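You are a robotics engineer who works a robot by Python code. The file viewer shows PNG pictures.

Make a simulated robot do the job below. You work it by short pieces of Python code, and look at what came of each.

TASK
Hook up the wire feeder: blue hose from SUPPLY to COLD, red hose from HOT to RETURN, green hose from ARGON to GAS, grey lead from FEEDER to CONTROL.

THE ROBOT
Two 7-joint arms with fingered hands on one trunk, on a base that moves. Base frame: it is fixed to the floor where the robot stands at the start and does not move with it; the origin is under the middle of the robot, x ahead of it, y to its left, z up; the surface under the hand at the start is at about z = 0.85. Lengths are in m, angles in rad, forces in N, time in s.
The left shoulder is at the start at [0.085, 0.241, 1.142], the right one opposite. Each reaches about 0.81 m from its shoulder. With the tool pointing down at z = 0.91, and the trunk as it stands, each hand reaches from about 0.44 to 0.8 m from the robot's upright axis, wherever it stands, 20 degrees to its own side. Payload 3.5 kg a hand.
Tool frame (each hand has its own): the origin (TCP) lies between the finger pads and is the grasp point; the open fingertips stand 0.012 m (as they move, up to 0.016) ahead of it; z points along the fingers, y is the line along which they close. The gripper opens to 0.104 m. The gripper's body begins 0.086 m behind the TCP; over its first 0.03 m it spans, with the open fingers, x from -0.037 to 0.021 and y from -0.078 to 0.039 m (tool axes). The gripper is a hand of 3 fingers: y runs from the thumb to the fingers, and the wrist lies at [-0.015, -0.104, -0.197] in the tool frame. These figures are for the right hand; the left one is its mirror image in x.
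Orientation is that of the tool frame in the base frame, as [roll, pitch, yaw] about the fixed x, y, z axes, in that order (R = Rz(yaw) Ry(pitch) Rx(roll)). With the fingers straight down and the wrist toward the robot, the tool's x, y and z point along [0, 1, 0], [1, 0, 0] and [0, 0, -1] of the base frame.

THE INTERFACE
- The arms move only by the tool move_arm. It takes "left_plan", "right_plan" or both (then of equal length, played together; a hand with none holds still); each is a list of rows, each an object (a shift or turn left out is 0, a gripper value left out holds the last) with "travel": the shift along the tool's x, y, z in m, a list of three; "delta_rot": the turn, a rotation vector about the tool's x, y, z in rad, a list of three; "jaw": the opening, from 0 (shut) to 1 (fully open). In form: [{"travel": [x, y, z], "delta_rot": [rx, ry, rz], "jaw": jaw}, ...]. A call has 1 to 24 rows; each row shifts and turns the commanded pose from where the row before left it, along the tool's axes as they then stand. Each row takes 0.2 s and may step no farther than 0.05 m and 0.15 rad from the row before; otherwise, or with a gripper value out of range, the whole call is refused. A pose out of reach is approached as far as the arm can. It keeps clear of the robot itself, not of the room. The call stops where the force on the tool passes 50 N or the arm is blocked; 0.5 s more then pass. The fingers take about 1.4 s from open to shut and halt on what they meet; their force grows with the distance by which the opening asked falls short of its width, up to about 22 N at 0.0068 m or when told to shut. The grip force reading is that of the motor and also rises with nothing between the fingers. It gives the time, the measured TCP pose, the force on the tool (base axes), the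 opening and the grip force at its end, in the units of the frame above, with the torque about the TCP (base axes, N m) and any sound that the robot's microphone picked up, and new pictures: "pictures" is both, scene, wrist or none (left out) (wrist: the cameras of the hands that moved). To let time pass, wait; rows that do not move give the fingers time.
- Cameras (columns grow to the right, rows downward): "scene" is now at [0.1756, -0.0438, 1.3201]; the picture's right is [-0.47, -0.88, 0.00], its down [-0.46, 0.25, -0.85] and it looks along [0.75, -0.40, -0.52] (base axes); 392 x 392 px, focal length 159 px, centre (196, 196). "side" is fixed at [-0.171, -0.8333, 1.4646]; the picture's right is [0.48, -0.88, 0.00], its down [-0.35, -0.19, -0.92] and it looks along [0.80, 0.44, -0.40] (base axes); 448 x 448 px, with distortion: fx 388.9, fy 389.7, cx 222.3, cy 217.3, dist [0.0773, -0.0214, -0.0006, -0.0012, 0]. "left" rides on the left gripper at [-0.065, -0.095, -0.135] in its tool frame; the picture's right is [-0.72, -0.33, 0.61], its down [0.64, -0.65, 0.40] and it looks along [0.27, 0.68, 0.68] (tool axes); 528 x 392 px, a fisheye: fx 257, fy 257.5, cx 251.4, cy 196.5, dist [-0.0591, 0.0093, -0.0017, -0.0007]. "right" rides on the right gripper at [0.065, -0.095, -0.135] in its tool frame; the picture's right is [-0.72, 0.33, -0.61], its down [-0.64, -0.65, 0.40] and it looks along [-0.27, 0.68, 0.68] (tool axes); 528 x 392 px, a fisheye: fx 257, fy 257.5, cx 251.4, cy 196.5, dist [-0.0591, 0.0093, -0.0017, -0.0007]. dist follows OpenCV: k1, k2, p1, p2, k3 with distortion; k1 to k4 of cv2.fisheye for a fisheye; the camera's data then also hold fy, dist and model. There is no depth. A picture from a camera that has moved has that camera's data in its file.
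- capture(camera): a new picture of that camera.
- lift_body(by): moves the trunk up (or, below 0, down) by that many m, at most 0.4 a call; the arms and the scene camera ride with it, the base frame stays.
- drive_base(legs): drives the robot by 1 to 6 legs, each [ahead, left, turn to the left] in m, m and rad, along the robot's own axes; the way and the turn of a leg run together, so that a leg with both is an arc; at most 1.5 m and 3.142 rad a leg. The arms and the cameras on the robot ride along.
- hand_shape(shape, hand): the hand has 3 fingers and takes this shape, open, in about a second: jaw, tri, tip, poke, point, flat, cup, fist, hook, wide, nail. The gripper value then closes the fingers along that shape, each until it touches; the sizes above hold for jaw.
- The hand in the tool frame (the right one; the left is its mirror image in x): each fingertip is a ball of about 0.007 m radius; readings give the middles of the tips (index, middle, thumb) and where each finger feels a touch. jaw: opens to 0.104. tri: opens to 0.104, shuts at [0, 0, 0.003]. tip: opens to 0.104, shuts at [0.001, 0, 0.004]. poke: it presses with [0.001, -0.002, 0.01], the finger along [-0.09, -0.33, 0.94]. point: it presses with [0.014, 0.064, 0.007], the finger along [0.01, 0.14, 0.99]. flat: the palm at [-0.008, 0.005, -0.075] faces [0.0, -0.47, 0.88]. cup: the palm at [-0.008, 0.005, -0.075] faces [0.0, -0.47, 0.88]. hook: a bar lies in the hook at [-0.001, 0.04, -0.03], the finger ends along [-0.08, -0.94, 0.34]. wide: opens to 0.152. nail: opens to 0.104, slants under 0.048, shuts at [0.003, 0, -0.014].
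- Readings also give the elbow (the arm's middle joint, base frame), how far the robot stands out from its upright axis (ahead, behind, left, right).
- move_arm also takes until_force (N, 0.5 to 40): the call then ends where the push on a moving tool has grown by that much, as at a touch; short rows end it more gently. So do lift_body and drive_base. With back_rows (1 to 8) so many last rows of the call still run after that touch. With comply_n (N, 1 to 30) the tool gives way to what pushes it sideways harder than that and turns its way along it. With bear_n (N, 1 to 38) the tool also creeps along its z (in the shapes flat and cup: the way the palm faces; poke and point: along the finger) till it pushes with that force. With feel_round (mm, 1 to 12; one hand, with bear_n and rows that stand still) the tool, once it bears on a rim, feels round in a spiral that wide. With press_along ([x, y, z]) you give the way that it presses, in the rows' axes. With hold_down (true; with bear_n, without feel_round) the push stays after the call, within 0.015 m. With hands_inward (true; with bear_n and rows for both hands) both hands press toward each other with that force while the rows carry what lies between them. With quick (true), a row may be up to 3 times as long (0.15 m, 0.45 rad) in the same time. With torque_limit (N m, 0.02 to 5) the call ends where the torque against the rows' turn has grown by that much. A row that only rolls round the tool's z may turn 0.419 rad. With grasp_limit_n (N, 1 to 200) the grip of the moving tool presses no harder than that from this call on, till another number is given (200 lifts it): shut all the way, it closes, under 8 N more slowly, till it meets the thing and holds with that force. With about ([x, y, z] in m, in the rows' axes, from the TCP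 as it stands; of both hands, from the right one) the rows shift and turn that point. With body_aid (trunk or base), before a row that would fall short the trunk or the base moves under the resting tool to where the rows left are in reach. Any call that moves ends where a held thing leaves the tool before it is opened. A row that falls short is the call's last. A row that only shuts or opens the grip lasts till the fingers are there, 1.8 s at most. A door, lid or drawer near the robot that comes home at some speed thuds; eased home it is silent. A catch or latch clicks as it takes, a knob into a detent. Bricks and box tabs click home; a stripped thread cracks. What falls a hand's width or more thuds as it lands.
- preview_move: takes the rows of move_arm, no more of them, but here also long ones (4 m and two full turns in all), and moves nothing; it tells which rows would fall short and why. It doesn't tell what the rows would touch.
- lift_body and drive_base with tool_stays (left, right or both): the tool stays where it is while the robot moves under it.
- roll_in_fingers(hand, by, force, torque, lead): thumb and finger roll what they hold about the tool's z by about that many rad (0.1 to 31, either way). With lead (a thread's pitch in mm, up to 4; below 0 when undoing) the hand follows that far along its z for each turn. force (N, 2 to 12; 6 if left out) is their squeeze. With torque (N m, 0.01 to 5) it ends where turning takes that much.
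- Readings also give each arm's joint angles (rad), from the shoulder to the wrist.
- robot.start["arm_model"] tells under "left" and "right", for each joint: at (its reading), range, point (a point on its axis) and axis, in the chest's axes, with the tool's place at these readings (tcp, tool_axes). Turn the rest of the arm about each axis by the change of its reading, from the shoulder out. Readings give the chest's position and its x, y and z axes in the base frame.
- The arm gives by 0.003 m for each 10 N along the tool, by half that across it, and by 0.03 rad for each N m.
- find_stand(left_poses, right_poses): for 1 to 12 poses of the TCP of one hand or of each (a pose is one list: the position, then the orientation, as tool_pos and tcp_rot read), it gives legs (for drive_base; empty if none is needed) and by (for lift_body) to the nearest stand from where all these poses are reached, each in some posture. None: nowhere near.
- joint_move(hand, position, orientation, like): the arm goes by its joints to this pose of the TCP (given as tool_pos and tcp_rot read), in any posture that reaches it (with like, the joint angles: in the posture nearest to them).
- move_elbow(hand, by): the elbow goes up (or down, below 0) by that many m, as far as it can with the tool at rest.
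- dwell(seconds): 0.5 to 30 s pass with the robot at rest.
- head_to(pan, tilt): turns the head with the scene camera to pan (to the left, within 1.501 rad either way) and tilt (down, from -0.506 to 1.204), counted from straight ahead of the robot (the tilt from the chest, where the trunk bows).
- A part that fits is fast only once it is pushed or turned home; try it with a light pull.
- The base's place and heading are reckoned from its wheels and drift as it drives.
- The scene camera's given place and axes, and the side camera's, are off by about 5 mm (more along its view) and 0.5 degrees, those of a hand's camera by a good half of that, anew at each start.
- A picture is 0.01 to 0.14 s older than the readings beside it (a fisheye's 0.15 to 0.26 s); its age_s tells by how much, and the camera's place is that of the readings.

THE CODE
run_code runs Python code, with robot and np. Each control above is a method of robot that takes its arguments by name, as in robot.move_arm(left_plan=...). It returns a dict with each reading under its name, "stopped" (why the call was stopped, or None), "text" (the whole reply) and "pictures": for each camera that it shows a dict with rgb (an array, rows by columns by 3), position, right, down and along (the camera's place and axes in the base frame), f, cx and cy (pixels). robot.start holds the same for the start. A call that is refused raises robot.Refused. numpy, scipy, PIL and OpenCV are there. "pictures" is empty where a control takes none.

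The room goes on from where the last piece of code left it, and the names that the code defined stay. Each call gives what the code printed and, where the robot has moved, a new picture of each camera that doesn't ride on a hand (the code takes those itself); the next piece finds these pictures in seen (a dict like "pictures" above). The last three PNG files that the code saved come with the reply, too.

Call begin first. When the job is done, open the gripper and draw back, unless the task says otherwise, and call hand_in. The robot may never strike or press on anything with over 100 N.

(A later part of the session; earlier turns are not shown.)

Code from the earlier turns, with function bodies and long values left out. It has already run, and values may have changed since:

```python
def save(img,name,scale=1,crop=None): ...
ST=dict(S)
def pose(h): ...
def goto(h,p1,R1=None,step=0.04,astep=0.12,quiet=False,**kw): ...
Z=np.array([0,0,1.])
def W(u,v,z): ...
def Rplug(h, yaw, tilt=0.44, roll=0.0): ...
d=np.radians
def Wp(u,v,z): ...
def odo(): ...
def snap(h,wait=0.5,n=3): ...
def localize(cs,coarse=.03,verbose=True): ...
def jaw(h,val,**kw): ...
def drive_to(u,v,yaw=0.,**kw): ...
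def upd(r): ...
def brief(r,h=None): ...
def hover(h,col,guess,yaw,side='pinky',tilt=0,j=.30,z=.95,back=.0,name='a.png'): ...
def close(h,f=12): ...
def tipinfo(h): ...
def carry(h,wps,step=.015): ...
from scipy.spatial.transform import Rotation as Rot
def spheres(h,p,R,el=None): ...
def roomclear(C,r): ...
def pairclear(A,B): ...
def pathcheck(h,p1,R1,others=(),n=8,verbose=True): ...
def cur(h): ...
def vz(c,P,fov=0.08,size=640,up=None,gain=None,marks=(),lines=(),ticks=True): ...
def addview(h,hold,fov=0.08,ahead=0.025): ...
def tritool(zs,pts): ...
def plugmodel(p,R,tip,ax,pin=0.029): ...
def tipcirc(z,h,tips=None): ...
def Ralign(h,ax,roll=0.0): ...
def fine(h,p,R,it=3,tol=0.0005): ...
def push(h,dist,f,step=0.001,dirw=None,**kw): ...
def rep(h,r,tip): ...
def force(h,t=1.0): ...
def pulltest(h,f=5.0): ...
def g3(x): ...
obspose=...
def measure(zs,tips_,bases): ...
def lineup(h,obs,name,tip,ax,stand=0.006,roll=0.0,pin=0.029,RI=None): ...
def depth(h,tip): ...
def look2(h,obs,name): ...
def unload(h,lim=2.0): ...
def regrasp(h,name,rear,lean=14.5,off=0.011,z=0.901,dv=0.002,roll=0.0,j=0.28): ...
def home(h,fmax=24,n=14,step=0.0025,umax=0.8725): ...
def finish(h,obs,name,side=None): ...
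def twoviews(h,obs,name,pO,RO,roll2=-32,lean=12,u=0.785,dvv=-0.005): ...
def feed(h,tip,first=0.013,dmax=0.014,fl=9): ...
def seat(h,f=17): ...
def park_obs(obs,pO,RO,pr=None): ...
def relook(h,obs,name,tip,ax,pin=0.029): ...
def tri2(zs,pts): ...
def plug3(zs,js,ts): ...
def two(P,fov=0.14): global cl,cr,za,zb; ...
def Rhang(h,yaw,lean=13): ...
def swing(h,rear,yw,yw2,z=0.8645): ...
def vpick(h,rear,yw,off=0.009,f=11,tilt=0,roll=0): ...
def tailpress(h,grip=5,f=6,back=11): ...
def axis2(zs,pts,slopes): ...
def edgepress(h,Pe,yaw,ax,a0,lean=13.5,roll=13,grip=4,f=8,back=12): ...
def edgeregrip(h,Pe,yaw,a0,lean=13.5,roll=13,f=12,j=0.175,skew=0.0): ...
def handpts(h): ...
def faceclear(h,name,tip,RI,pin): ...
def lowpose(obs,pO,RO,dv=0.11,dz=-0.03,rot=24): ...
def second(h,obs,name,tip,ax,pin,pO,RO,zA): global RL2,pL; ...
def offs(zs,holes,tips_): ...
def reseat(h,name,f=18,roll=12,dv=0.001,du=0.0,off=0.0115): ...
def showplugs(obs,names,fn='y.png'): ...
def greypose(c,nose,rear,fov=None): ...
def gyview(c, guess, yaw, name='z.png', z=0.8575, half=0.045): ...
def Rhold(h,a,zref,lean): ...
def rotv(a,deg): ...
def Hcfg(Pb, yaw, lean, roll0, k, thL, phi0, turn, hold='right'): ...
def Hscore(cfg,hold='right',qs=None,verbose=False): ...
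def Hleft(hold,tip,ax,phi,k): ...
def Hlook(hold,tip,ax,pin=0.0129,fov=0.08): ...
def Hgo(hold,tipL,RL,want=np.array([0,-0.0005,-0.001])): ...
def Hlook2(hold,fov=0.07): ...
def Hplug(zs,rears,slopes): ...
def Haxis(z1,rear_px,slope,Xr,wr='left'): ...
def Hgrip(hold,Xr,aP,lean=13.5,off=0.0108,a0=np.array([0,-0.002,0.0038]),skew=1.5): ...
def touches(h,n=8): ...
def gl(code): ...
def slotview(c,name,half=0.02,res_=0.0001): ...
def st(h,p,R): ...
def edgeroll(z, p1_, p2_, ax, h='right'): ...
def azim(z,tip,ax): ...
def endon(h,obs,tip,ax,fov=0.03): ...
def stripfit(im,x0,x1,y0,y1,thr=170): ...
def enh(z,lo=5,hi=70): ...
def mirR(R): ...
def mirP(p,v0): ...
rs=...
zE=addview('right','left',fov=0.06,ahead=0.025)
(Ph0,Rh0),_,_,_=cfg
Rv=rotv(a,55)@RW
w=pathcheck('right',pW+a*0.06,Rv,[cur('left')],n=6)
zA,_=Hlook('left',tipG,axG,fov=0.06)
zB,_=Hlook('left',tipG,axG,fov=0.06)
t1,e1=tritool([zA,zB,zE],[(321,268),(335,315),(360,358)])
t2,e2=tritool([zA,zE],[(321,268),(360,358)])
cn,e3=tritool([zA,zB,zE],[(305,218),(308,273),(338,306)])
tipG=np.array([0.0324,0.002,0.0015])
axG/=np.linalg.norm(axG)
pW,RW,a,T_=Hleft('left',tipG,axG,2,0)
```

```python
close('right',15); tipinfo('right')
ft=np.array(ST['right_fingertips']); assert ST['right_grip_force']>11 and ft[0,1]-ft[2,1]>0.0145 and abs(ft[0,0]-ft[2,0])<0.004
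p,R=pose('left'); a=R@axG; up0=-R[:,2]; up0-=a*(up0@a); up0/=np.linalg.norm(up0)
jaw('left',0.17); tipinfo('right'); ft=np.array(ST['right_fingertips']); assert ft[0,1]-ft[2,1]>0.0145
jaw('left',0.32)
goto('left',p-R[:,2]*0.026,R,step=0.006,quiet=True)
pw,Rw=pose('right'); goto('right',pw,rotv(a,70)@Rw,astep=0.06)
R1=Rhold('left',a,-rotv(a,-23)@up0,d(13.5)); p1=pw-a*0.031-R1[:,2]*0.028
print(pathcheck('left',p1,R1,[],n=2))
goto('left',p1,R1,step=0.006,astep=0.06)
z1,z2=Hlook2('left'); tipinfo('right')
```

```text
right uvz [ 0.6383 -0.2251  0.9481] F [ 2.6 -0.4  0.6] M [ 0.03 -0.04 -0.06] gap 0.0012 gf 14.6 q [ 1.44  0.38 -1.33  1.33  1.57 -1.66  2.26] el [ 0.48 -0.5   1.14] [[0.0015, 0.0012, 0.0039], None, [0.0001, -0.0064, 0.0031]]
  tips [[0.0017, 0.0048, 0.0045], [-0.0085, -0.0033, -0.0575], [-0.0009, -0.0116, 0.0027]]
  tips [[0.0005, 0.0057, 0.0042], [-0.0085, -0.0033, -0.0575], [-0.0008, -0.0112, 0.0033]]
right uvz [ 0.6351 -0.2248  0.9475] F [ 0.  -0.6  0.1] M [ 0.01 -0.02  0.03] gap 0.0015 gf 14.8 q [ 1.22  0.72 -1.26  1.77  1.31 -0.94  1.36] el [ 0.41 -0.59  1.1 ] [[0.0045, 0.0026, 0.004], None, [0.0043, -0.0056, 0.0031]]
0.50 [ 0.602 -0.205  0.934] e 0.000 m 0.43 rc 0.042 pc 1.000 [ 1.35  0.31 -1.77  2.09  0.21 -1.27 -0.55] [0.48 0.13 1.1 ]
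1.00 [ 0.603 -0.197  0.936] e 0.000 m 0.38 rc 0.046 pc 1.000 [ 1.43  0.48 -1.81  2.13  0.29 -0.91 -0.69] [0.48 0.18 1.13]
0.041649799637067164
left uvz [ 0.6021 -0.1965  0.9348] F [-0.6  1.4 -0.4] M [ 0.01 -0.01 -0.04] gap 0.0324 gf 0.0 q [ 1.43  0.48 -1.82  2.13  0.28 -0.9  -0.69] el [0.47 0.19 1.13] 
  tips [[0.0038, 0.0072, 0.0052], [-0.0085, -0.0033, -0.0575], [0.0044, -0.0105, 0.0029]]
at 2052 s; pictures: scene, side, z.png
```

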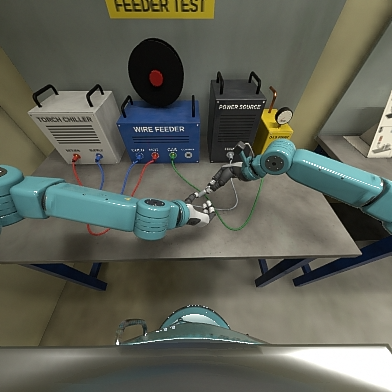

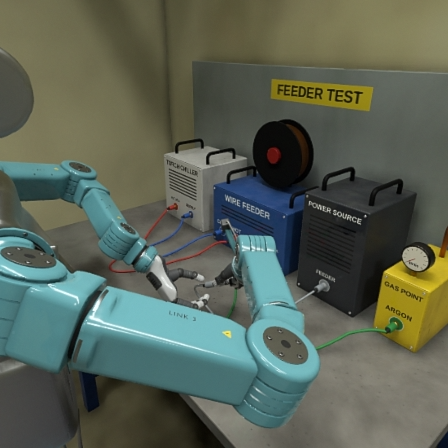

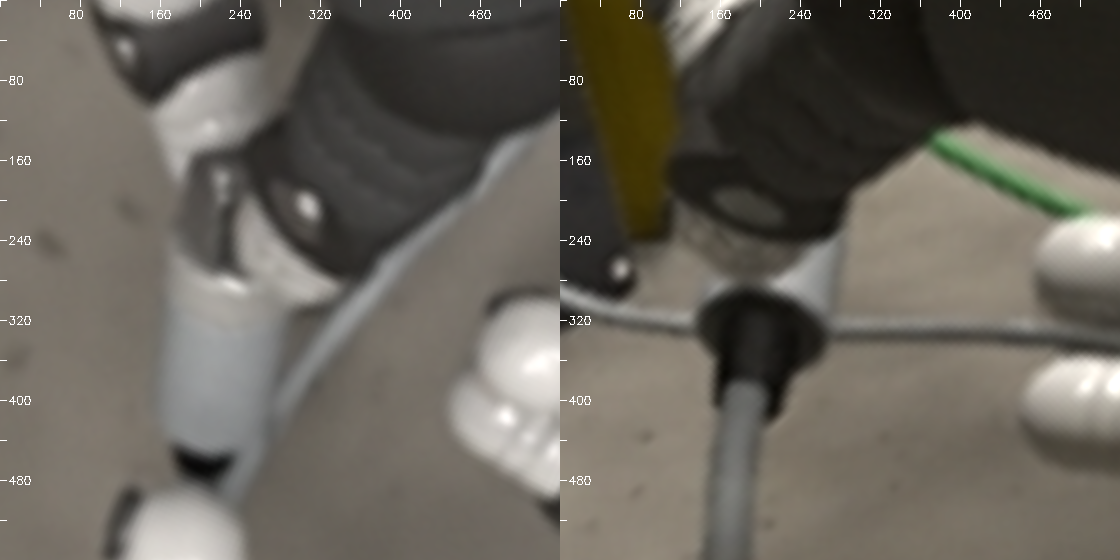

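```python
Xr,aP0=Hplug([z1,z2],[(213,412),(203,333)],[0.10,0.16])
pw,Rw=pose('right'); print('rear in wrench',(Rw.T@(Xr-pw)).round(4),(Rw.T@aP0).round(3))
aP=Haxis(z1,(213,412),0.10,Xr,wr='right')
p1,R1=Hgrip('left',Xr,aP,lean=13.5,off=0.0095,a0=np.array([0,-0.002,0.004])); p,R=pose('left'); print((R.T@(p1-p)).round(4),np.degrees(Rot.from_matrix(R.T@R1).as_rotvec()).round(1))
lw=np.cross(Rw[:,1],aP); lw/=np.linalg.norm(lw); print('long axis in left tool',(R1.T@lw).round(3))
A=spheres('left',p1,R1); B=cur('right'); pc=pairclear((A[0][2:],A[1][2:]),(B[0][2:],B[1][2:])); print('pair',pc,'room',roomclear(*A))
dr=np.degrees(np.linalg.norm(Rot.from_matrix(R.T@R1).as_rotvec()))
if pc>0.012 and dr<25 and abs(aP@aP0)>0.98:
    goto('left',p1-R1[:,2]*0.02,R1,step=0.005,astep=0.05,quiet=True)
    goto('left',p1-R1[:,2]*0.001,R1,step=0.002,until_force=1.5)
    z1,z2=Hlook2('left')
```

```text
plane angle 4.0
rear in hold [-0.0066 -0.0116  0.0177] [np.float64(0.78), np.float64(0.78)] axis in hold [0.799 0.286 0.529]
rear in wrench [ 0.0121 -0.0039  0.0403] [-0.305  0.292 -0.906]
pin point [ 0.0057 -0.0017  0.004 ] len 0.0369
axis in wrench [-0.173  0.061 -0.983]
[ 0.0019 -0.0078  0.0172] [ 0.8 -4.7  9.1]
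long axis in left tool [-0.034  0.999  0.03 ]
pair 0.03992302786340887 room 0.04317137491774481
at 2052 s; pictures: none, as the robot has not moved
```

```python
goto('left',p1-R1[:,2]*0.02,R1,step=0.005,astep=0.05,quiet=True)
goto('left',p1-R1[:,2]*0.001,R1,step=0.002,until_force=1.5)
p,R=pose('left'); print((R.T@(p1-p)).round(4))
z1,z2=Hlook2('left'); tipinfo('right')
```

```text
left uvz [ 0.6202 -0.1969  0.9357] F [ 0.5 -0.1 -0.8] M [-0.01  0.02  0.02] gap 0.0324 gf 0.1 q [ 1.54  0.38 -1.84  2.04  0.51 -0.99 -0.8 ] el [0.49 0.15 1.16] 
[-0.0006 -0.0008  0.0011]
  tips [[0.0014, 0.0058, 0.0041], [-0.0085, -0.0033, -0.0575], [0.0003, -0.0104, 0.0031]]
at 2057 s; pictures: scene, side, z.png
```

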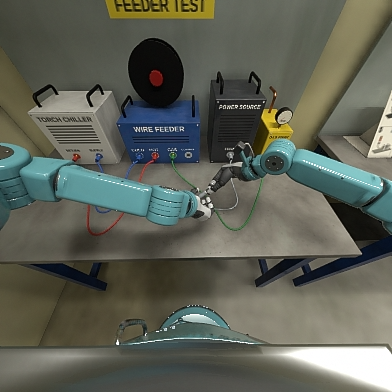

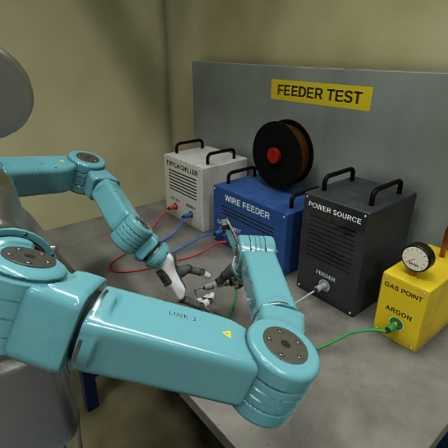

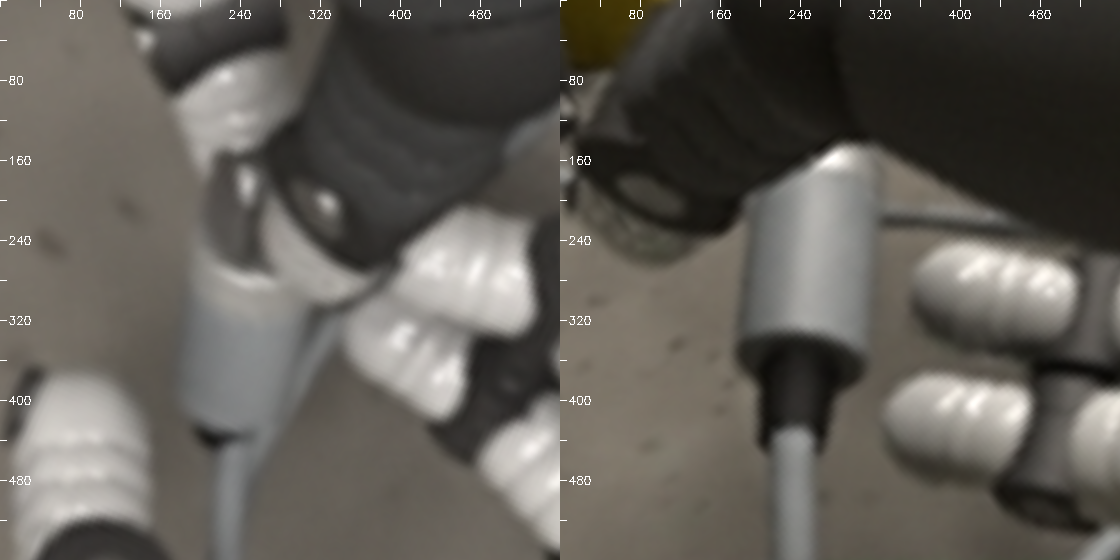

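```python
Xr,aP0=Hplug([z1,z2],[(236,392),(241,362)],[0.09,0.085]); aP=Haxis(z1,(236,392),0.09,Xr,wr='right')
p,R=pose('left'); print('axis in tool',(R.T@aP).round(3),'grip pt',(R.T@(Xr+aP*0.0095-p)).round(4))
p1,R1=Hgrip('left',Xr,aP,lean=13.5,off=0.0098,a0=np.array([0,-0.002,0.004])); print((R.T@(p1-p)).round(4),np.degrees(Rot.from_matrix(R.T@R1).as_rotvec()).round(1))
ft0=np.array(ST['right_fingertips'])
for k in range(3):
    goto('left',p1,R1,quiet=True); p,R=pose('left'); e=R.T@(p1-p); print(e.round(4))
    if abs(e[2])<0.0007: break
print(np.array(ST['right_fingertips'])-ft0)
if abs(e[2])<0.001:
    close('left',4); touches('left',4)
z1,z2=Hlook2('left')
```

```text
plane angle 5.0
rear in hold [-0.0091  0.0007  0.003 ] [np.float64(0.22), np.float64(0.22)] axis in hold [ 0.987 -0.088  0.135]
pin point [ 0.0036 -0.0023  0.0036] len 0.0366
axis in wrench [-0.114  0.029 -0.993]
axis in tool [ 0.978 -0.035  0.203] grip pt [0.0005 0.001  0.0055]
[0.0008 0.003  0.0016] [ 0.4  1.8 -3.5]
[ 0.0006 -0.0004 -0.0004]
[[0. 0. 0.]
 [0. 0. 0.]
 [0. 0. 0.]]
left uvz [ 0.6207 -0.2006  0.9328] F [-1.1 -0.1 -0. ] M [ 0.02 -0.03 -0.04] gap 0.0095 gf 4.3 q [ 1.49  0.41 -1.83  2.04  0.42 -0.94 -0.76] el [0.49 0.16 1.14] [[-0.0077, 0.0042, 0.0025], [0.009, 0.0051, 0.0053], [-0.0001, -0.0107, 0.0035]]
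tips [[-0.0091, 0.0098, 0.0043], [0.0083, 0.01, 0.0052], [-0.0003, -0.017, 0.0035]]
touch-tip [[0.0011, -0.0055, -0.0014], [0.0008, -0.005, -0.0005], [-0.0006, 0.0061, 0.0005]]
at 2063 s; pictures: scene, side, z.png
```

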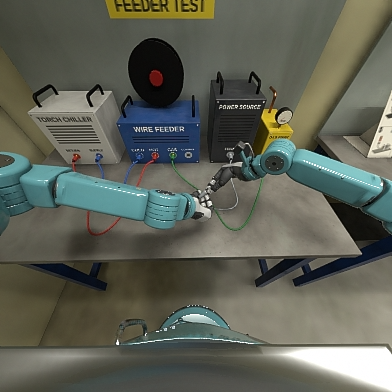

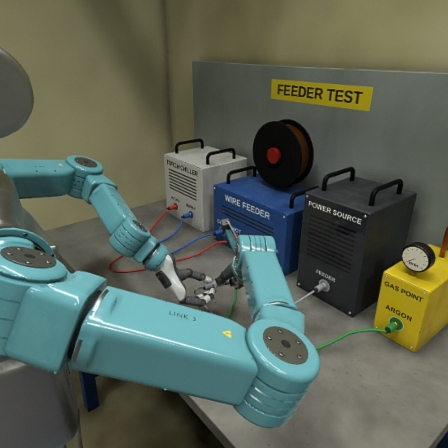

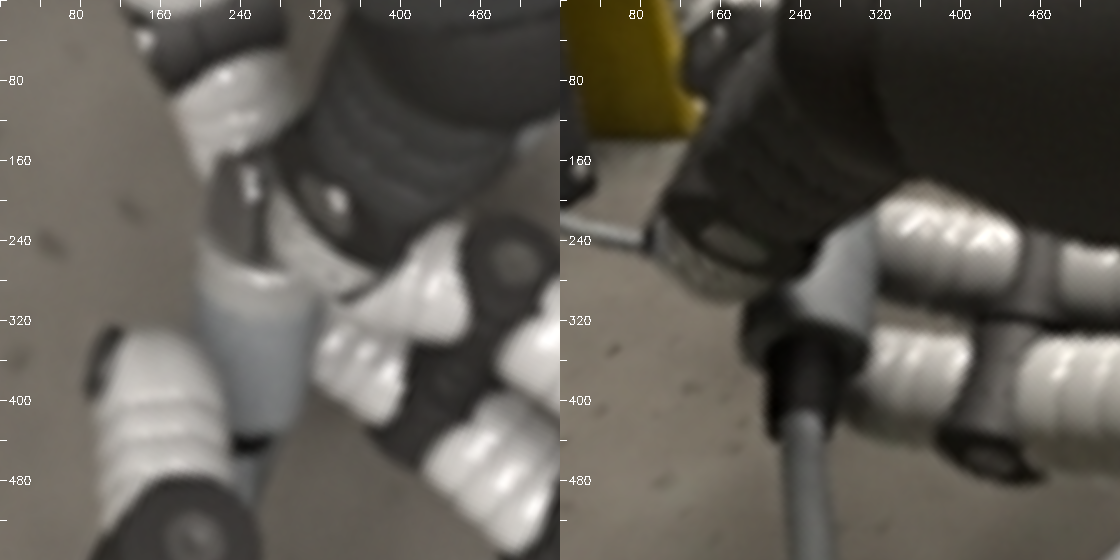

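```python
close('left',12); touches('left',3)
jaw('right',0.22); pw,Rw=pose('right'); goto('right',pw-Rw[:,2]*0.028,Rw,step=0.006,quiet=True)
close('left',18); touches('left',5)
tip=np.array([0.032,-0.002,0.012]); axH=np.array([0.974,0,0.225])
zA,zO=Hlook('left',tip,axH,fov=0.06)
```

```text
left uvz [ 0.6207 -0.2007  0.9327] F [-0.5 -0.7  0.5] M [ 0.03  0.01 -0.06] gap 0.0083 gf 11.6 q [ 1.49  0.41 -1.83  2.04  0.42 -0.94 -0.77] el [0.49 0.16 1.14] [[-0.0082, 0.0049, 0.0027], [0.009, 0.0049, 0.005], [-0.0006, -0.0111, 0.0035]]
tips [[-0.0083, 0.0092, 0.0047], [0.0085, 0.0095, 0.0039], [0.0002, -0.0163, 0.0035]]
touch-tip [[-0.0008, -0.0045, -0.0015], [0.0007, -0.0044, 0.0012], [-0.0001, 0.0052, 0.0003]]
left uvz [ 0.621  -0.2004  0.9328] F [ 0.2 -0.  -0. ] M [-0.02 -0.04 -0.01] gap 0.0076 gf 18.2 q [ 1.49  0.41 -1.83  2.04  0.42 -0.94 -0.76] el [0.49 0.17 1.14] [[-0.0092, 0.0045, 0.0025], [0.0087, 0.0044, 0.0053], [0.0003, -0.011, 0.0047]]
tips [[-0.0083, 0.0092, 0.0047], [0.0081, 0.0088, 0.0039], [0.0002, -0.0156, 0.0027]]
touch-tip [[-0.0006, -0.0052, -0.0016], [0.0009, -0.005, 0.001], [-0.0003, 0.0043, 0.0012]]
tip in wrench frame [ 0.0029 -0.0017  0.0259]
at 2073 s; pictures: scene, side, z.png
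```

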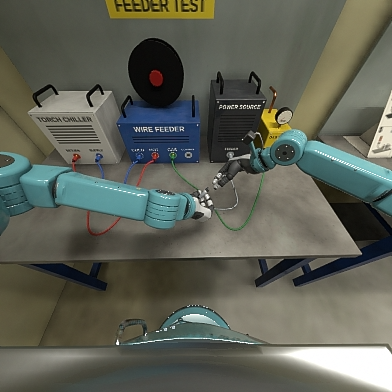

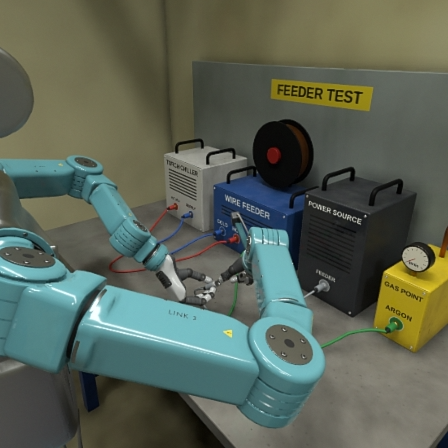

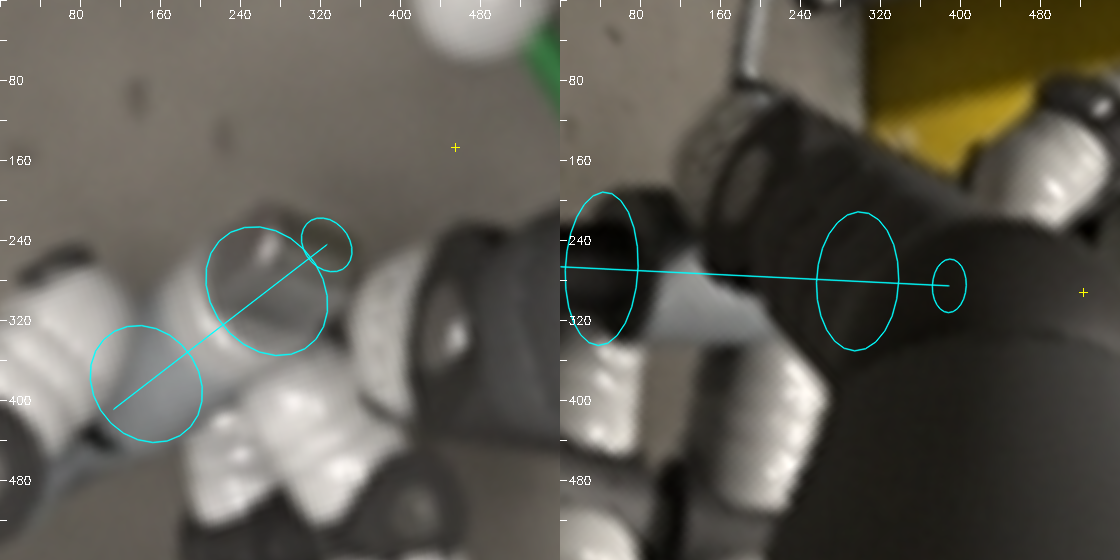

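```python
pw,Rw=pose('right'); goto('right',pw-Rw[:,2]*0.04+W(0,-0.04,0.02),Rw,quiet=True)
o=rs[4]; pre=o['p']+W(-0.02,-0.08,0.07)
w=pathcheck('right',pre,o['R'],[cur('left')],n=4,verbose=False); print(w); assert w>0.015
goto('right',pre,o['R'],step=0.025,quiet=True)
pH=Wp(0.655,-0.175,0.928); RH=Rplug('left',d(-8),d(66),0)
w=pathcheck('left',pH,RH,[cur('right')],n=5); assert w>0.015
goto('left',pH,RH,step=0.012,astep=0.06)
pE=o['p']+W(0,0,0.006)
w=pathcheck('right',pE,o['R'],[cur('left')],n=3,verbose=False); print(w); assert w>0.012
goto('right',pE,o['R'],step=0.015)
imE=endon('left','right',tip,axH,fov=0.03)
zE=addview('right','left',fov=0.06,ahead=0.025)
```

```text
0.09507723168934723
0.20 [ 0.628 -0.195  0.932] e 0.000 m 0.47 rc 0.045 pc 0.107 [ 1.41  0.47 -1.77  2.04  0.33 -0.87 -0.67] [0.48 0.18 1.12]
0.40 [ 0.635 -0.19   0.931] e 0.000 m 0.48 rc 0.050 pc 0.101 [ 1.32  0.52 -1.7   2.03  0.25 -0.8  -0.57] [0.46 0.2  1.1 ]
0.60 [ 0.641 -0.185  0.93 ] e 0.000 m 0.50 rc 0.055 pc 0.096 [ 1.22  0.56 -1.62  2.02  0.16 -0.73 -0.46] [0.45 0.21 1.08]
0.80 [ 0.648 -0.18   0.929] e 0.000 m 0.51 rc 0.058 pc 0.093 [ 1.11  0.59 -1.52  2.    0.07 -0.67 -0.35] [0.43 0.22 1.06]
1.00 [ 0.655 -0.175  0.928] e 0.000 m 0.54 rc 0.046 pc 0.091 [ 0.99  0.6  -1.41  1.98 -0.03 -0.6  -0.24] [0.41 0.22 1.04]
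left uvz [ 0.6556 -0.1741  0.9295] F [ 0.9  0.2 -0.2] M [0.01 0.01 0.  ] gap 0.0076 gf 18.1 q [ 1.01  0.6  -1.43  1.98 -0.03 -0.61 -0.22] el [0.41 0.22 1.04] [[-0.0082, 0.0051, 0.0033], [0.0102, 0.004, 0.0052], [0.0009, -0.011, 0.0034]]
0.031077231689347173
right uvz [ 0.6942 -0.2567  0.9093] F [ 1.1 -0.   0.4] M [-0.02 -0.02  0.02] gap 0.0251 gf 0.0 q [ 1.52  0.13 -1.52  0.89  1.31 -1.59  1.24] el [ 0.5  -0.42  1.16] 
off axis 15.4 deg
at 2083 s; pictures: scene, side, z.png
```

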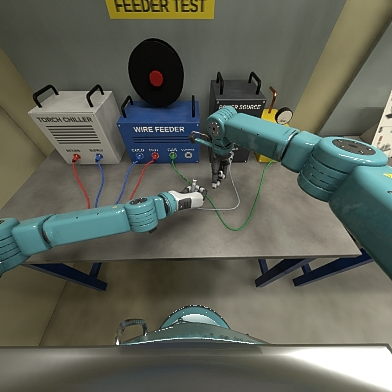

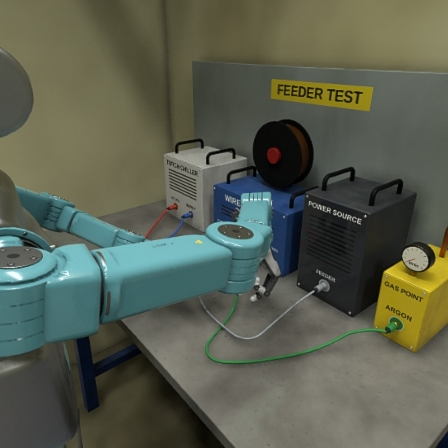

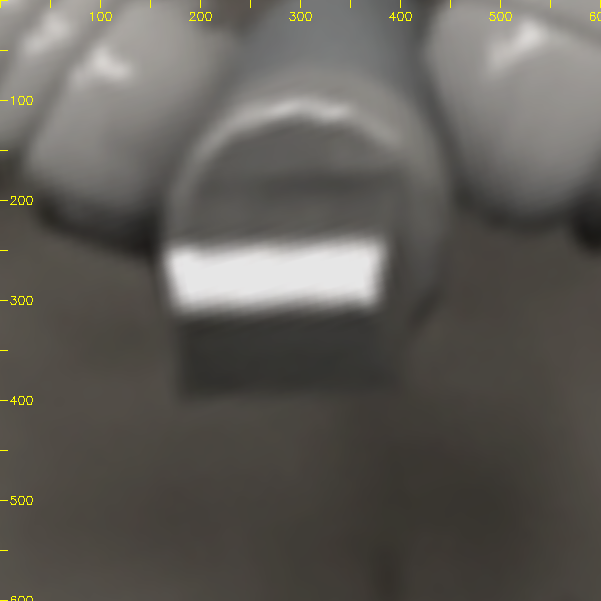

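```python
fits=stripfit(imE,195,360,225,330,thr=150); print(fits); rho=float(np.mean(fits))
pw,Rw=pose('right'); goto('right',pw+W(-0.01,-0.07,0.07),Rw,step=0.02,quiet=True)
for p,R in ((Wp(0.62,-0.39,1.04),Rplug('right',d(-60),d(10),0)),(Wp(0.585,-0.39,1.05),Rplug('right',d(-40),d(10),0))):
    w=pathcheck('right',p,R,[cur('left')],n=4,verbose=False); print(w); assert w>0.02
    goto('right',p,R,quiet=True)
p=Wp(0.725,-0.16,0.925); R=Rplug('left',0,d(14),0)
w=pathcheck('left',p,R,[cur('right')],n=4); assert w>0.015
goto('left',p,R,step=0.012,astep=0.06)
drive_to(0.273,-0.34,tool_stays='left')
cl=snap('left'); cr=snap('right'); localize([cl,cr]); print(odo())
save(slotview(cl,'CONTROL'),'y.png',1.2); touches('left',3)
```

```text
[np.float64(-3.2), np.float64(-2.3)]
0.10382140566534262
0.14655802543654387
0.25 [ 0.673 -0.171  0.928] e 0.000 m 0.61 rc 0.063 pc 0.137 [ 1.21  0.58 -1.5   1.9   0.38 -0.63 -0.26] [0.45 0.21 1.08]
0.50 [ 0.69  -0.167  0.927] e 0.000 m 0.76 rc 0.061 pc 0.134 [ 1.37  0.53 -1.54  1.75  0.85 -0.63 -0.4 ] [0.47 0.2  1.12]
0.75 [ 0.708 -0.164  0.926] e 0.000 m 0.85 rc 0.060 pc 0.139 [ 1.4   0.45 -1.47  1.52  1.29 -0.74 -0.68] [0.48 0.18 1.13]
1.00 [ 0.725 -0.16   0.925] e 0.000 m 0.72 rc 0.058 pc 0.152 [ 1.41  0.32 -1.37  1.2   1.58 -0.95 -0.88] [0.49 0.14 1.13]
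left uvz [ 0.7242 -0.1611  0.9262] F [ 0.5 -0.   0.3] M [ 0.01 -0.03  0.02] gap 0.0073 gf 13.1 q [ 1.53  0.33 -1.59  1.2   1.77 -0.82 -0.9 ] el [0.5  0.14 1.16] [[-0.0092, 0.0057, 0.0043], [0.0051, 0.0036, 0.01], [-0.001, -0.0097, 0.0042]]
left uvz [ 0.7248 -0.153   0.927 ] F [-0.3  0.2 -0.2] M [-0.03 -0.01  0.01] gap 0.0065 gf 12.9 q [ 1.55  1.06 -1.69  1.99  1.69 -0.74 -0.84] el [0.51 0.16 1.18] [[-0.0094, 0.0053, 0.0035], [0.004, 0.0038, 0.0104], [-0.0015, -0.0102, 0.0053]]
right uvz [ 0.7183 -0.5537  1.0516] F [ 0.7  0.3 -0.8] M [0.01 0.02 0.  ] gap 0.0251 gf 0.1 q [ 1.65  1.19 -1.37  2.22  1.4  -1.09  0.14] el [ 0.47 -0.84  1.21] 
base [ 0.2695 -0.3335 -0.0124]
loc n 5 shift [0.001  0.0005] dyaw -0.0009 med px 0.08 sd [0.0004 0.0003 0.0044]
loc n 10 shift [-0.      0.0001] dyaw -0.0001 med px 0.11 sd [0.0003 0.0002 0.0034]
[ 0.2686 -0.3348 -0.0114]
tips [[-0.0087, 0.0096, 0.0046], [0.008, 0.0071, 0.0038], [-0.0004, -0.0148, 0.0023]]
touch-tip [[-0.0003, -0.0048, -0.0006], [-0.0041, -0.0031, 0.0061], [-0.0007, 0.0051, 0.0026]]
at 2100 s; pictures: scene, side, y.png
```

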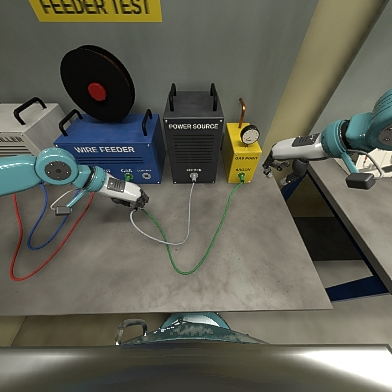

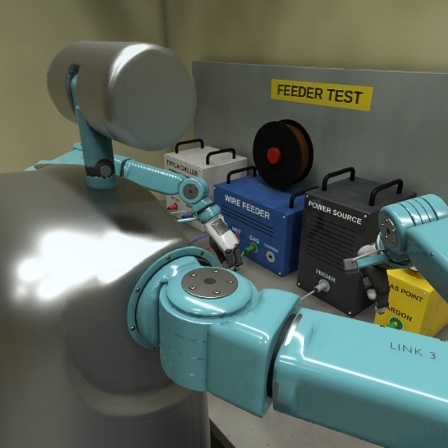

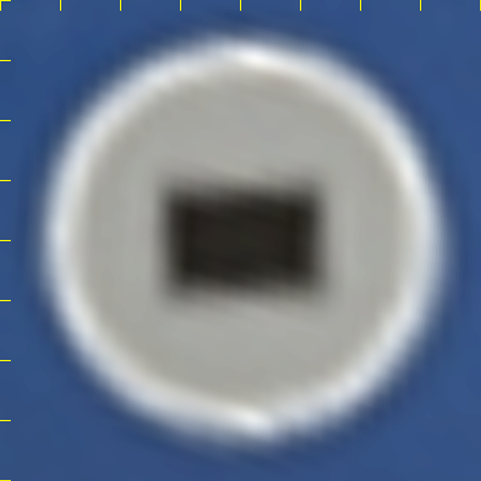

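```python
p,R=pose('left'); goto('left',Wp(0.715,-0.125,0.893),R,step=0.008)
touches('left',4)
c=snap('left'); p,R=c['ttool']; z=vz(c,p+R@np.array([0.004,0,0.006]),fov=0.07,size=560,lines=plugmodel(p,R,tip,axH,0.013)); 
cs=snap('scene',0,4)
save(np.hstack([z['raw'],z['im']]),'z.png'); save(cs['rgb'],'y.png',5,crop=(90,150,210,260))
```

```text
left uvz [ 0.7163 -0.1247  0.8937] F [ 0.4 -0.3 -0.2] M [-0.01 -0.   -0.03] gap 0.0065 gf 12.4 q [ 1.47  1.13 -1.7   1.96  1.72 -0.69 -0.99] el [0.49 0.17 1.17] [[-0.0093, 0.0052, 0.0043], [0.0044, 0.005, 0.01], [-0.0015, -0.0101, 0.0048]]
tips [[-0.0087, 0.0096, 0.0046], [0.008, 0.0071, 0.0038], [-0.0004, -0.0148, 0.0023]]
touch-tip [[-0.0003, -0.0044, -0.0003], [-0.0039, -0.0032, 0.006], [-0.0008, 0.0053, 0.0031]]
at 2104 s; pictures: scene, side, z.png, y.png
```

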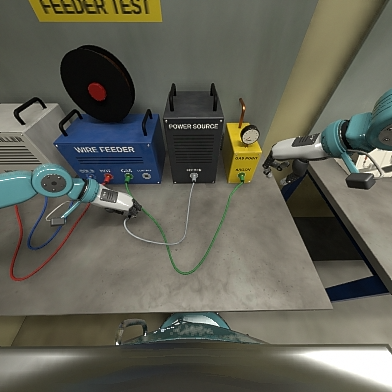

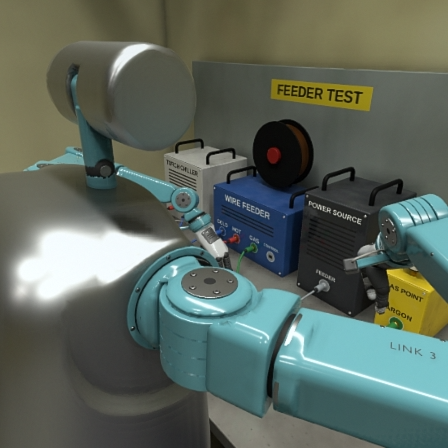

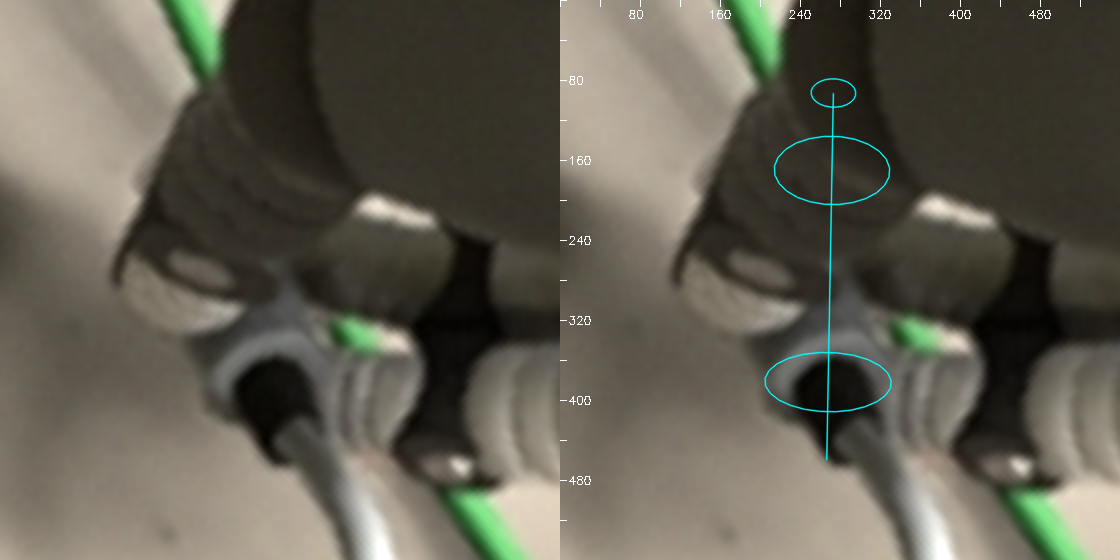

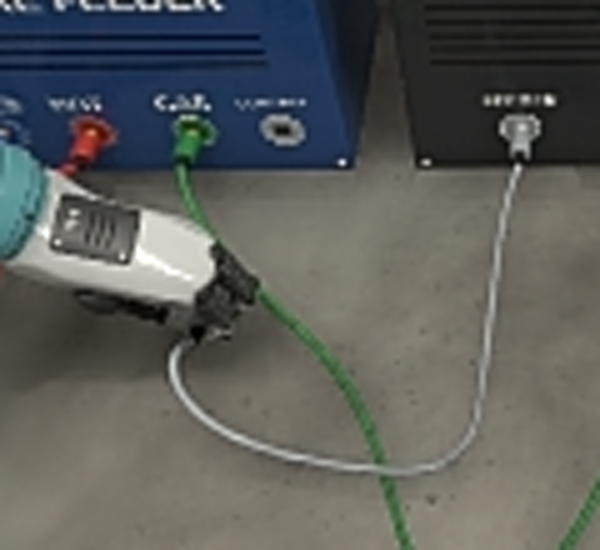

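```python
pO,RO=obspose('CONTROL'); pV=pO+W(-0.075,0.02,0.0)
for p,R in ((Wp(0.68,-0.40,1.04),Rplug('right',d(-85),d(5),0)),(pV+W(-0.02,-0.04,0.08),RO),(pV,RO)):
    w=pathcheck('right',p,R,[cur('left')],n=4,verbose=False); print(w); assert w>0.012
    goto('right',p,R,step=0.025,quiet=True)
brief(None,'right')
z1=addview('right','left',ahead=0.02)
pL_,RL_=lowpose('right',pV,RO); pL_=pL_+W(-0.012,0,0.012)
w=pathcheck('right',pL_,RL_,[cur('left')],n=3,verbose=False); print(w); assert w>0.008
goto('right',pL_,RL_,step=0.02,astep=0.08,quiet=True)
z2=addview('right','left',ahead=0.02); save(np.hstack([z1['im'],z2['im']]),'z.png'); brief(None,'left')
```

```text
0.12171897843343829
0.08057848320344937
0.02668161146471663
right uvz [ 0.6758 -0.2322  0.9226] F [ 0.3  0.3 -0.1] M [ 0.02 -0.   -0.03] gap 0.0251 gf 0.1 q [ 1.38  0.11 -1.44  1.5   1.42 -1.46  2.3 ] el [ 0.62 -0.58  1.12] 
0.019711028574808442
left uvz [ 0.7161 -0.1251  0.894 ] F [-0.1  0.   0.1] M [-0.01 -0.02 -0.02] gap 0.0077 gf 12.7 q [ 1.46  1.13 -1.7   1.96  1.72 -0.69 -0.99] el [0.49 0.17 1.17] [[-0.0089, 0.0061, 0.0041], [0.0053, 0.0042, 0.0102], [-0.001, -0.0104, 0.0048]]
at 2114 s; pictures: scene, side, z.png
```

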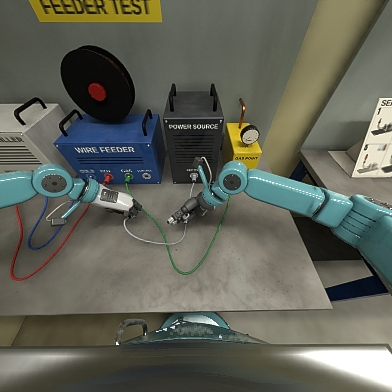

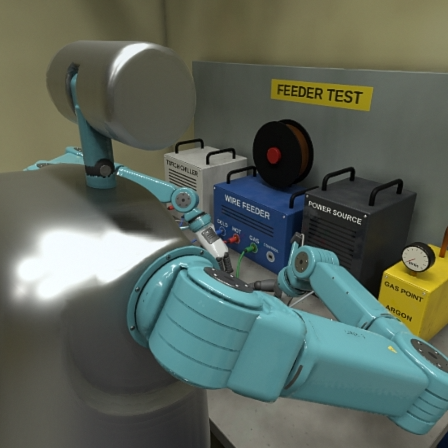

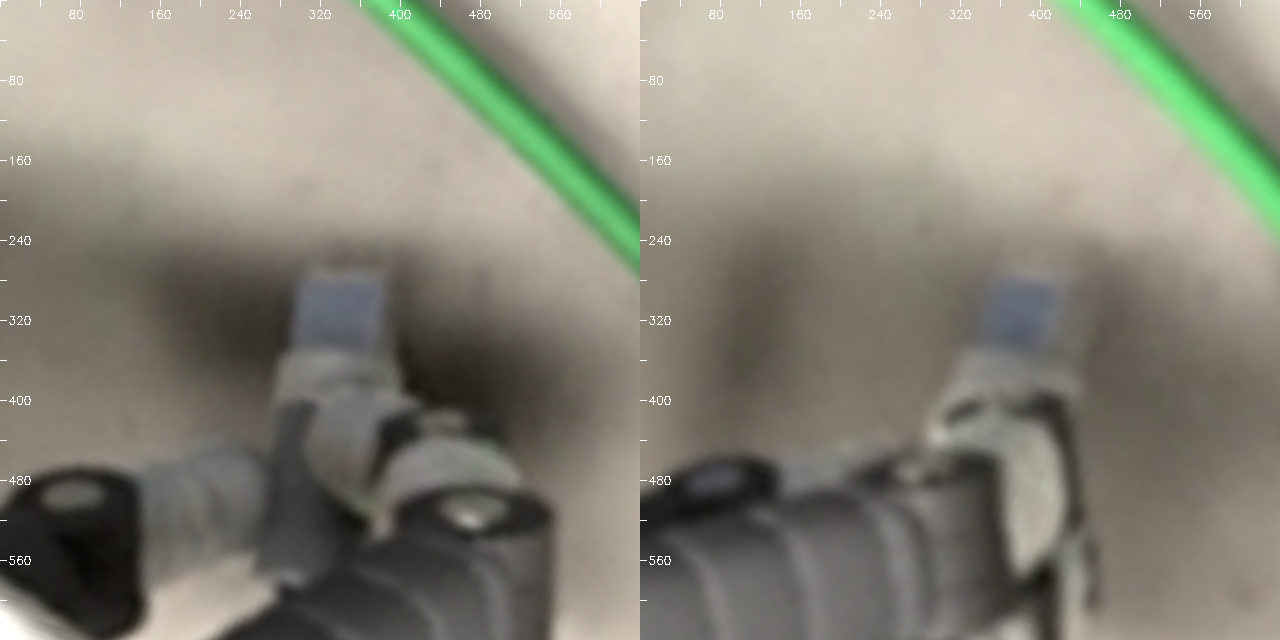

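```python
tipN,axN0=measure([z1,z2],[(344,262),(396,268)],[(338,364),(377,368)])
axN=axis2([z1,z2],[(338,364),(377,368)],[0.09,0.2]); print((tipN-axN*0.043).round(4))
```

```text
tip [ 0.0222 -0.007   0.0279] [np.float64(0.06), np.float64(0.06)] base [ 0.0105 -0.0051  0.0198] [np.float64(0.12), np.float64(0.12)] len 0.0144 yaw/pitch [-7.4 34.3]
axis yaw/pitch [-4.4 32.8]
[-0.0138 -0.0036  0.0046]
at 2114 s; pictures: none, as the robot has not moved
```

```python
pw,Rw=pose('right'); goto('right',pV+W(-0.02,-0.08,0.09),RO,step=0.025,quiet=True)
for p,R in ((Wp(0.69,-0.50,1.04),Rplug('right',d(-75),d(8),0)),(Wp(0.70,-0.55,1.05),Rplug('right',d(-40),d(10),0))):
    w=pathcheck('right',p,R,[cur('left')],n=4,verbose=False); print(w); assert w>0.02
    goto('right',p,R,quiet=True)
R=Rplug('left',d(12),d(29),d(-4)); goto('left',Wp(0.705,-0.115,0.882),R,step=0.004,astep=0.04)
r=goto('left',Wp(0.705,-0.115,0.858),R,step=0.0015,until_force=1.5)
jaw('left',0.16); jaw('left',0.3); p,R=pose('left'); goto('left',p+Z*0.025,R,step=0.008,quiet=True)
c,_=hover('left','grey',(0.712,-0.113),20,z=0.90,back=0.012)
im,top=gyview(c,(0.70,-0.117),15)
```

```text
0.12675344347232234
0.1272045671304309
left uvz [ 0.7038 -0.1148  0.88  ] F [ 0.4 -0.1  0. ] M [ 0.   -0.01  0.03] gap 0.006 gf 12.8 q [ 1.22  1.28 -1.64  2.21  0.78 -0.42 -0.24] el [0.44 0.19 1.16] [[-0.0096, 0.0062, 0.004], [0.0054, 0.004, 0.0105], [-0.0018, -0.0092, 0.0054]]
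left uvz [ 0.7047 -0.1144  0.8706] F [-0.6 -0.1 -0.6] M [-0.   -0.04  0.  ] gap 0.0059 gf 12.6 q [ 1.2   1.27 -1.64  2.18  0.74 -0.4  -0.22] el [0.44 0.19 1.15] [[-0.0085, 0.0063, 0.0033], [0.0048, 0.0053, 0.0122], [-0.0009, -0.0094, 0.0049]]
STOPPED stopped in row 9 (left hand): the force on the tool changed by as much as was asked; the commanded pose now li
left uvz [ 0.7403 -0.1017  0.9003] F [ 0.3  0.  -0.6] M [-0.02  0.   -0.04] gap 0.0299 gf 0.2 q [ 1.44  1.09 -1.61  1.78  1.82 -0.8  -0.72] el [0.5  0.16 1.17]
at 2130 s; pictures: scene, side, z.png
```

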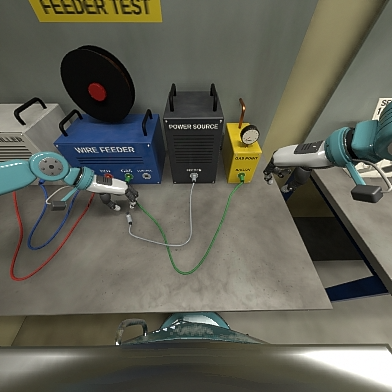

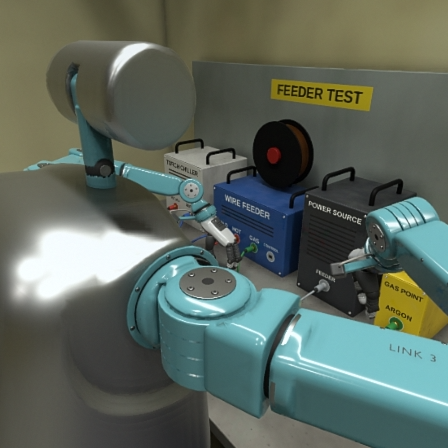

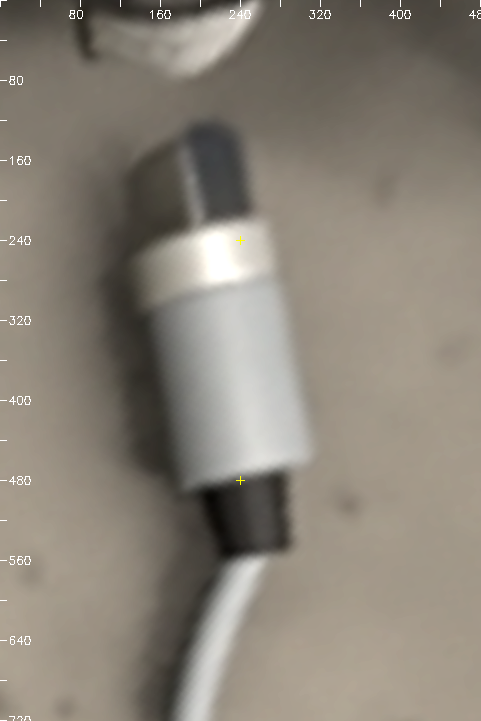

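```python
rear=top(246,475)[:2]; print(rear)
vpick('left',rear,25.7,off=0.0115,f=13)
close('left',15); touches('left',3)
carry('left',[(0.70,-0.14,0.905,15,10),(0.69,-0.17,0.92,10,20)])
drive_to(0.141,-0.167,tool_stays='left')
r=upd(robot.move_elbow(hand='left',by=1.11-ST['left_elbow'][2])); brief(r,'left')
```

```text
[ 0.7008 -0.1176]
left uvz [ 0.7123 -0.1148  0.862 ] F [-0.  -0.4  0.7] M [0.04 0.01 0.  ] gap 0.0302 gf 0.1 q [ 1.41  1.12 -1.72  1.92  1.57 -0.62 -0.43] el [0.49 0.17 1.16] [None, None, [-0.0045, -0.0267, 0.0124]]
STOPPED stopped in row 7 (left hand): the force on the tool changed by as much as was asked; the commanded pose now li
want [ 0.7116 -0.1135  0.8615]
left uvz [ 0.7111 -0.114   0.8621] F [-0.7  1.1  3.8] M [ 0.05  0.02 -0.06] gap 0.0105 gf 12.8 q [ 1.41  1.12 -1.72  1.92  1.57 -0.63 -0.43] el [0.49 0.17 1.16] [[-0.0086, 0.006, 0.0047], [0.0089, 0.0048, 0.0038], [-0.0011, -0.0138, 0.0061]]
left uvz [ 0.7104 -0.1147  0.874 ] F [-0.6 -0.2 -0.1] M [-0.01 -0.01 -0.01] gap 0.0103 gf 13.1 q [ 1.43  1.13 -1.7   1.94  1.57 -0.65 -0.41] el [0.49 0.17 1.16] [[-0.0088, 0.0067, 0.004], [0.0088, 0.006, 0.0032], [0.0001, -0.0096, 0.0034]]
  tips [[-0.0086, 0.0113, 0.0034], [0.0086, 0.0111, 0.003], [0.0001, -0.0154, 0.0034]]
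left uvz [ 0.7103 -0.1146  0.8737] F [ 0.6 -0.2  0.1] M [ 0.01  0.   -0.03] gap 0.0096 gf 15.5 q [ 1.43  1.13 -1.7   1.94  1.57 -0.65 -0.42] el [0.49 0.17 1.16] [[-0.0092, 0.0058, 0.0036], [0.0078, 0.0051, 0.0036], [0.0001, -0.0101, 0.0027]]
tips [[-0.0087, 0.0092, 0.0042], [0.0085, 0.0108, 0.0041], [0.0001, -0.0154, 0.0034]]
touch-tip [[-0.0006, -0.003, -0.0001], [-0.0005, -0.0051, -0.0012], [-0.0002, 0.0053, -0.0002]]
left uvz [ 0.7017 -0.1409  0.9031] F [-0.2  0.1 -0.4] M [ 0.03  0.01 -0.01] gap 0.0096 gf 14.7 q [ 1.48  1.14 -1.69  2.1   1.4  -0.69 -0.4 ] el [0.49 0.17 1.17] [[-0.0089, 0.0056, 0.004], [0.0081, 0.0055, 0.0029], [-0.0004, -0.0099, 0.0031]]
left uvz [ 0.6887 -0.1686  0.922 ] F [ 0.9 -0.2 -0.7] M [ 0.01 -0.02  0.02] gap 0.0096 gf 15.3 q [ 1.45  1.13 -1.67  2.27  1.07 -0.69 -0.23] el [0.48 0.17 1.16] [[-0.009, 0.0061, 0.0039], [0.008, 0.006, 0.0025], [0.0001, -0.0101, 0.0035]]
left uvz [ 0.6857 -0.1669  0.9207] F [0.6 0.4 0.1] M [ 0.01 -0.04 -0.01] gap 0.0096 gf 15.0 q [ 1.51  0.43 -1.63  1.6   1.18 -0.74 -0.21] el [0.49 0.17 1.15] [[-0.0091, 0.0061, 0.004], [0.0088, 0.0063, 0.0035], [-0.0003, -0.0096, 0.0032]]
right uvz [ 0.5649 -0.3815  1.0497] F [ 0.1  0.5 -0.9] M [-0.01  0.01 -0.01] gap 0.0245 gf 0.0 q [ 1.69  1.23 -1.41  2.31  1.38 -1.08  0.21] el [ 0.33 -0.68  1.21] 
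base [ 0.1346 -0.1584 -0.0124]
left uvz [ 0.6855 -0.1664  0.9206] F [-1.  -0.5 -0.4] M [ 0.03  0.03 -0.02] gap 0.0096 gf 14.9 q [ 1.34  0.42 -1.4   1.6   1.1  -0.89 -0.31] el [0.48 0.17 1.11] [[-0.0096, 0.0068, 0.0039], [0.0077, 0.0062, 0.0027], [0.0006, -0.0099, 0.0033]]
at 2148 s; pictures: scene, side
```

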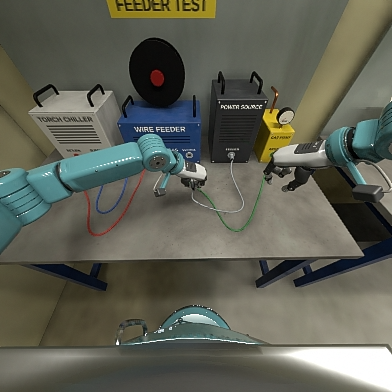

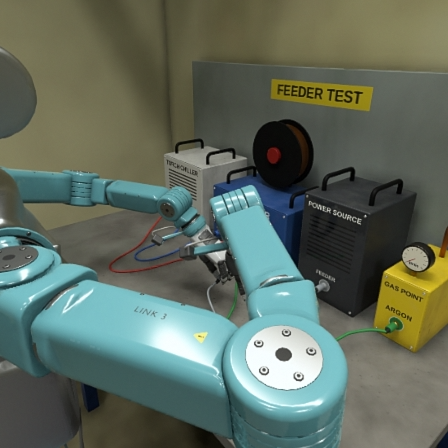

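```python
dB=W(0.1346-0.141,-0.1584+0.167,0)
def eview(lean,z_,tip_,ax_,dz=0.0):
    o=rs[4]; pre=o['p']+dB+W(-0.02,-0.08,0.07)
    w=pathcheck('right',pre,o['R'],[cur('left')],n=5,verbose=False); assert w>0.015,w
    goto('right',pre,o['R'],step=0.03,quiet=True)
    pH=Wp(0.655,-0.175,z_)+dB; RH=Rplug('left',d(-8),d(lean),0)
    w=pathcheck('left',pH,RH,[cur('right')],n=4,verbose=False); assert w>0.015,w
    goto('left',pH,RH,step=0.012,astep=0.08)
    pE=o['p']+dB+Z*dz; w=pathcheck('right',pE,o['R'],[cur('left')],n=3,verbose=False); assert w>0.012,w
    goto('right',pE,o['R'],step=0.02,quiet=True)
    im=endon('left','right',tip_,ax_,fov=0.03); return im,addview('right','left',fov=0.06,ahead=0.025)
tipG=np.array([0.0315,-0.001,0.002]); axG=np.array([1.,0.03,-0.04]); axG/=np.linalg.norm(axG)
jaw('right',0.2)
imE,zE=eview(55,0.92,tipG,axG); save(zE['im'],'y.png')
```

```text
left uvz [ 0.6488 -0.1675  0.9212] F [0.4 0.1 0.1] M [ 0.    0.   -0.02] gap 0.0101 gf 14.7 q [ 1.1   0.61 -1.44  1.99  0.31 -0.65 -0.32] el [0.43 0.23 1.07] [[-0.009, 0.0055, 0.0039], [0.0085, 0.0069, 0.0032], [0.0, -0.0095, 0.0029]]
off axis 9.2 deg
at 2158 s; pictures: scene, side, z.png, y.png
```

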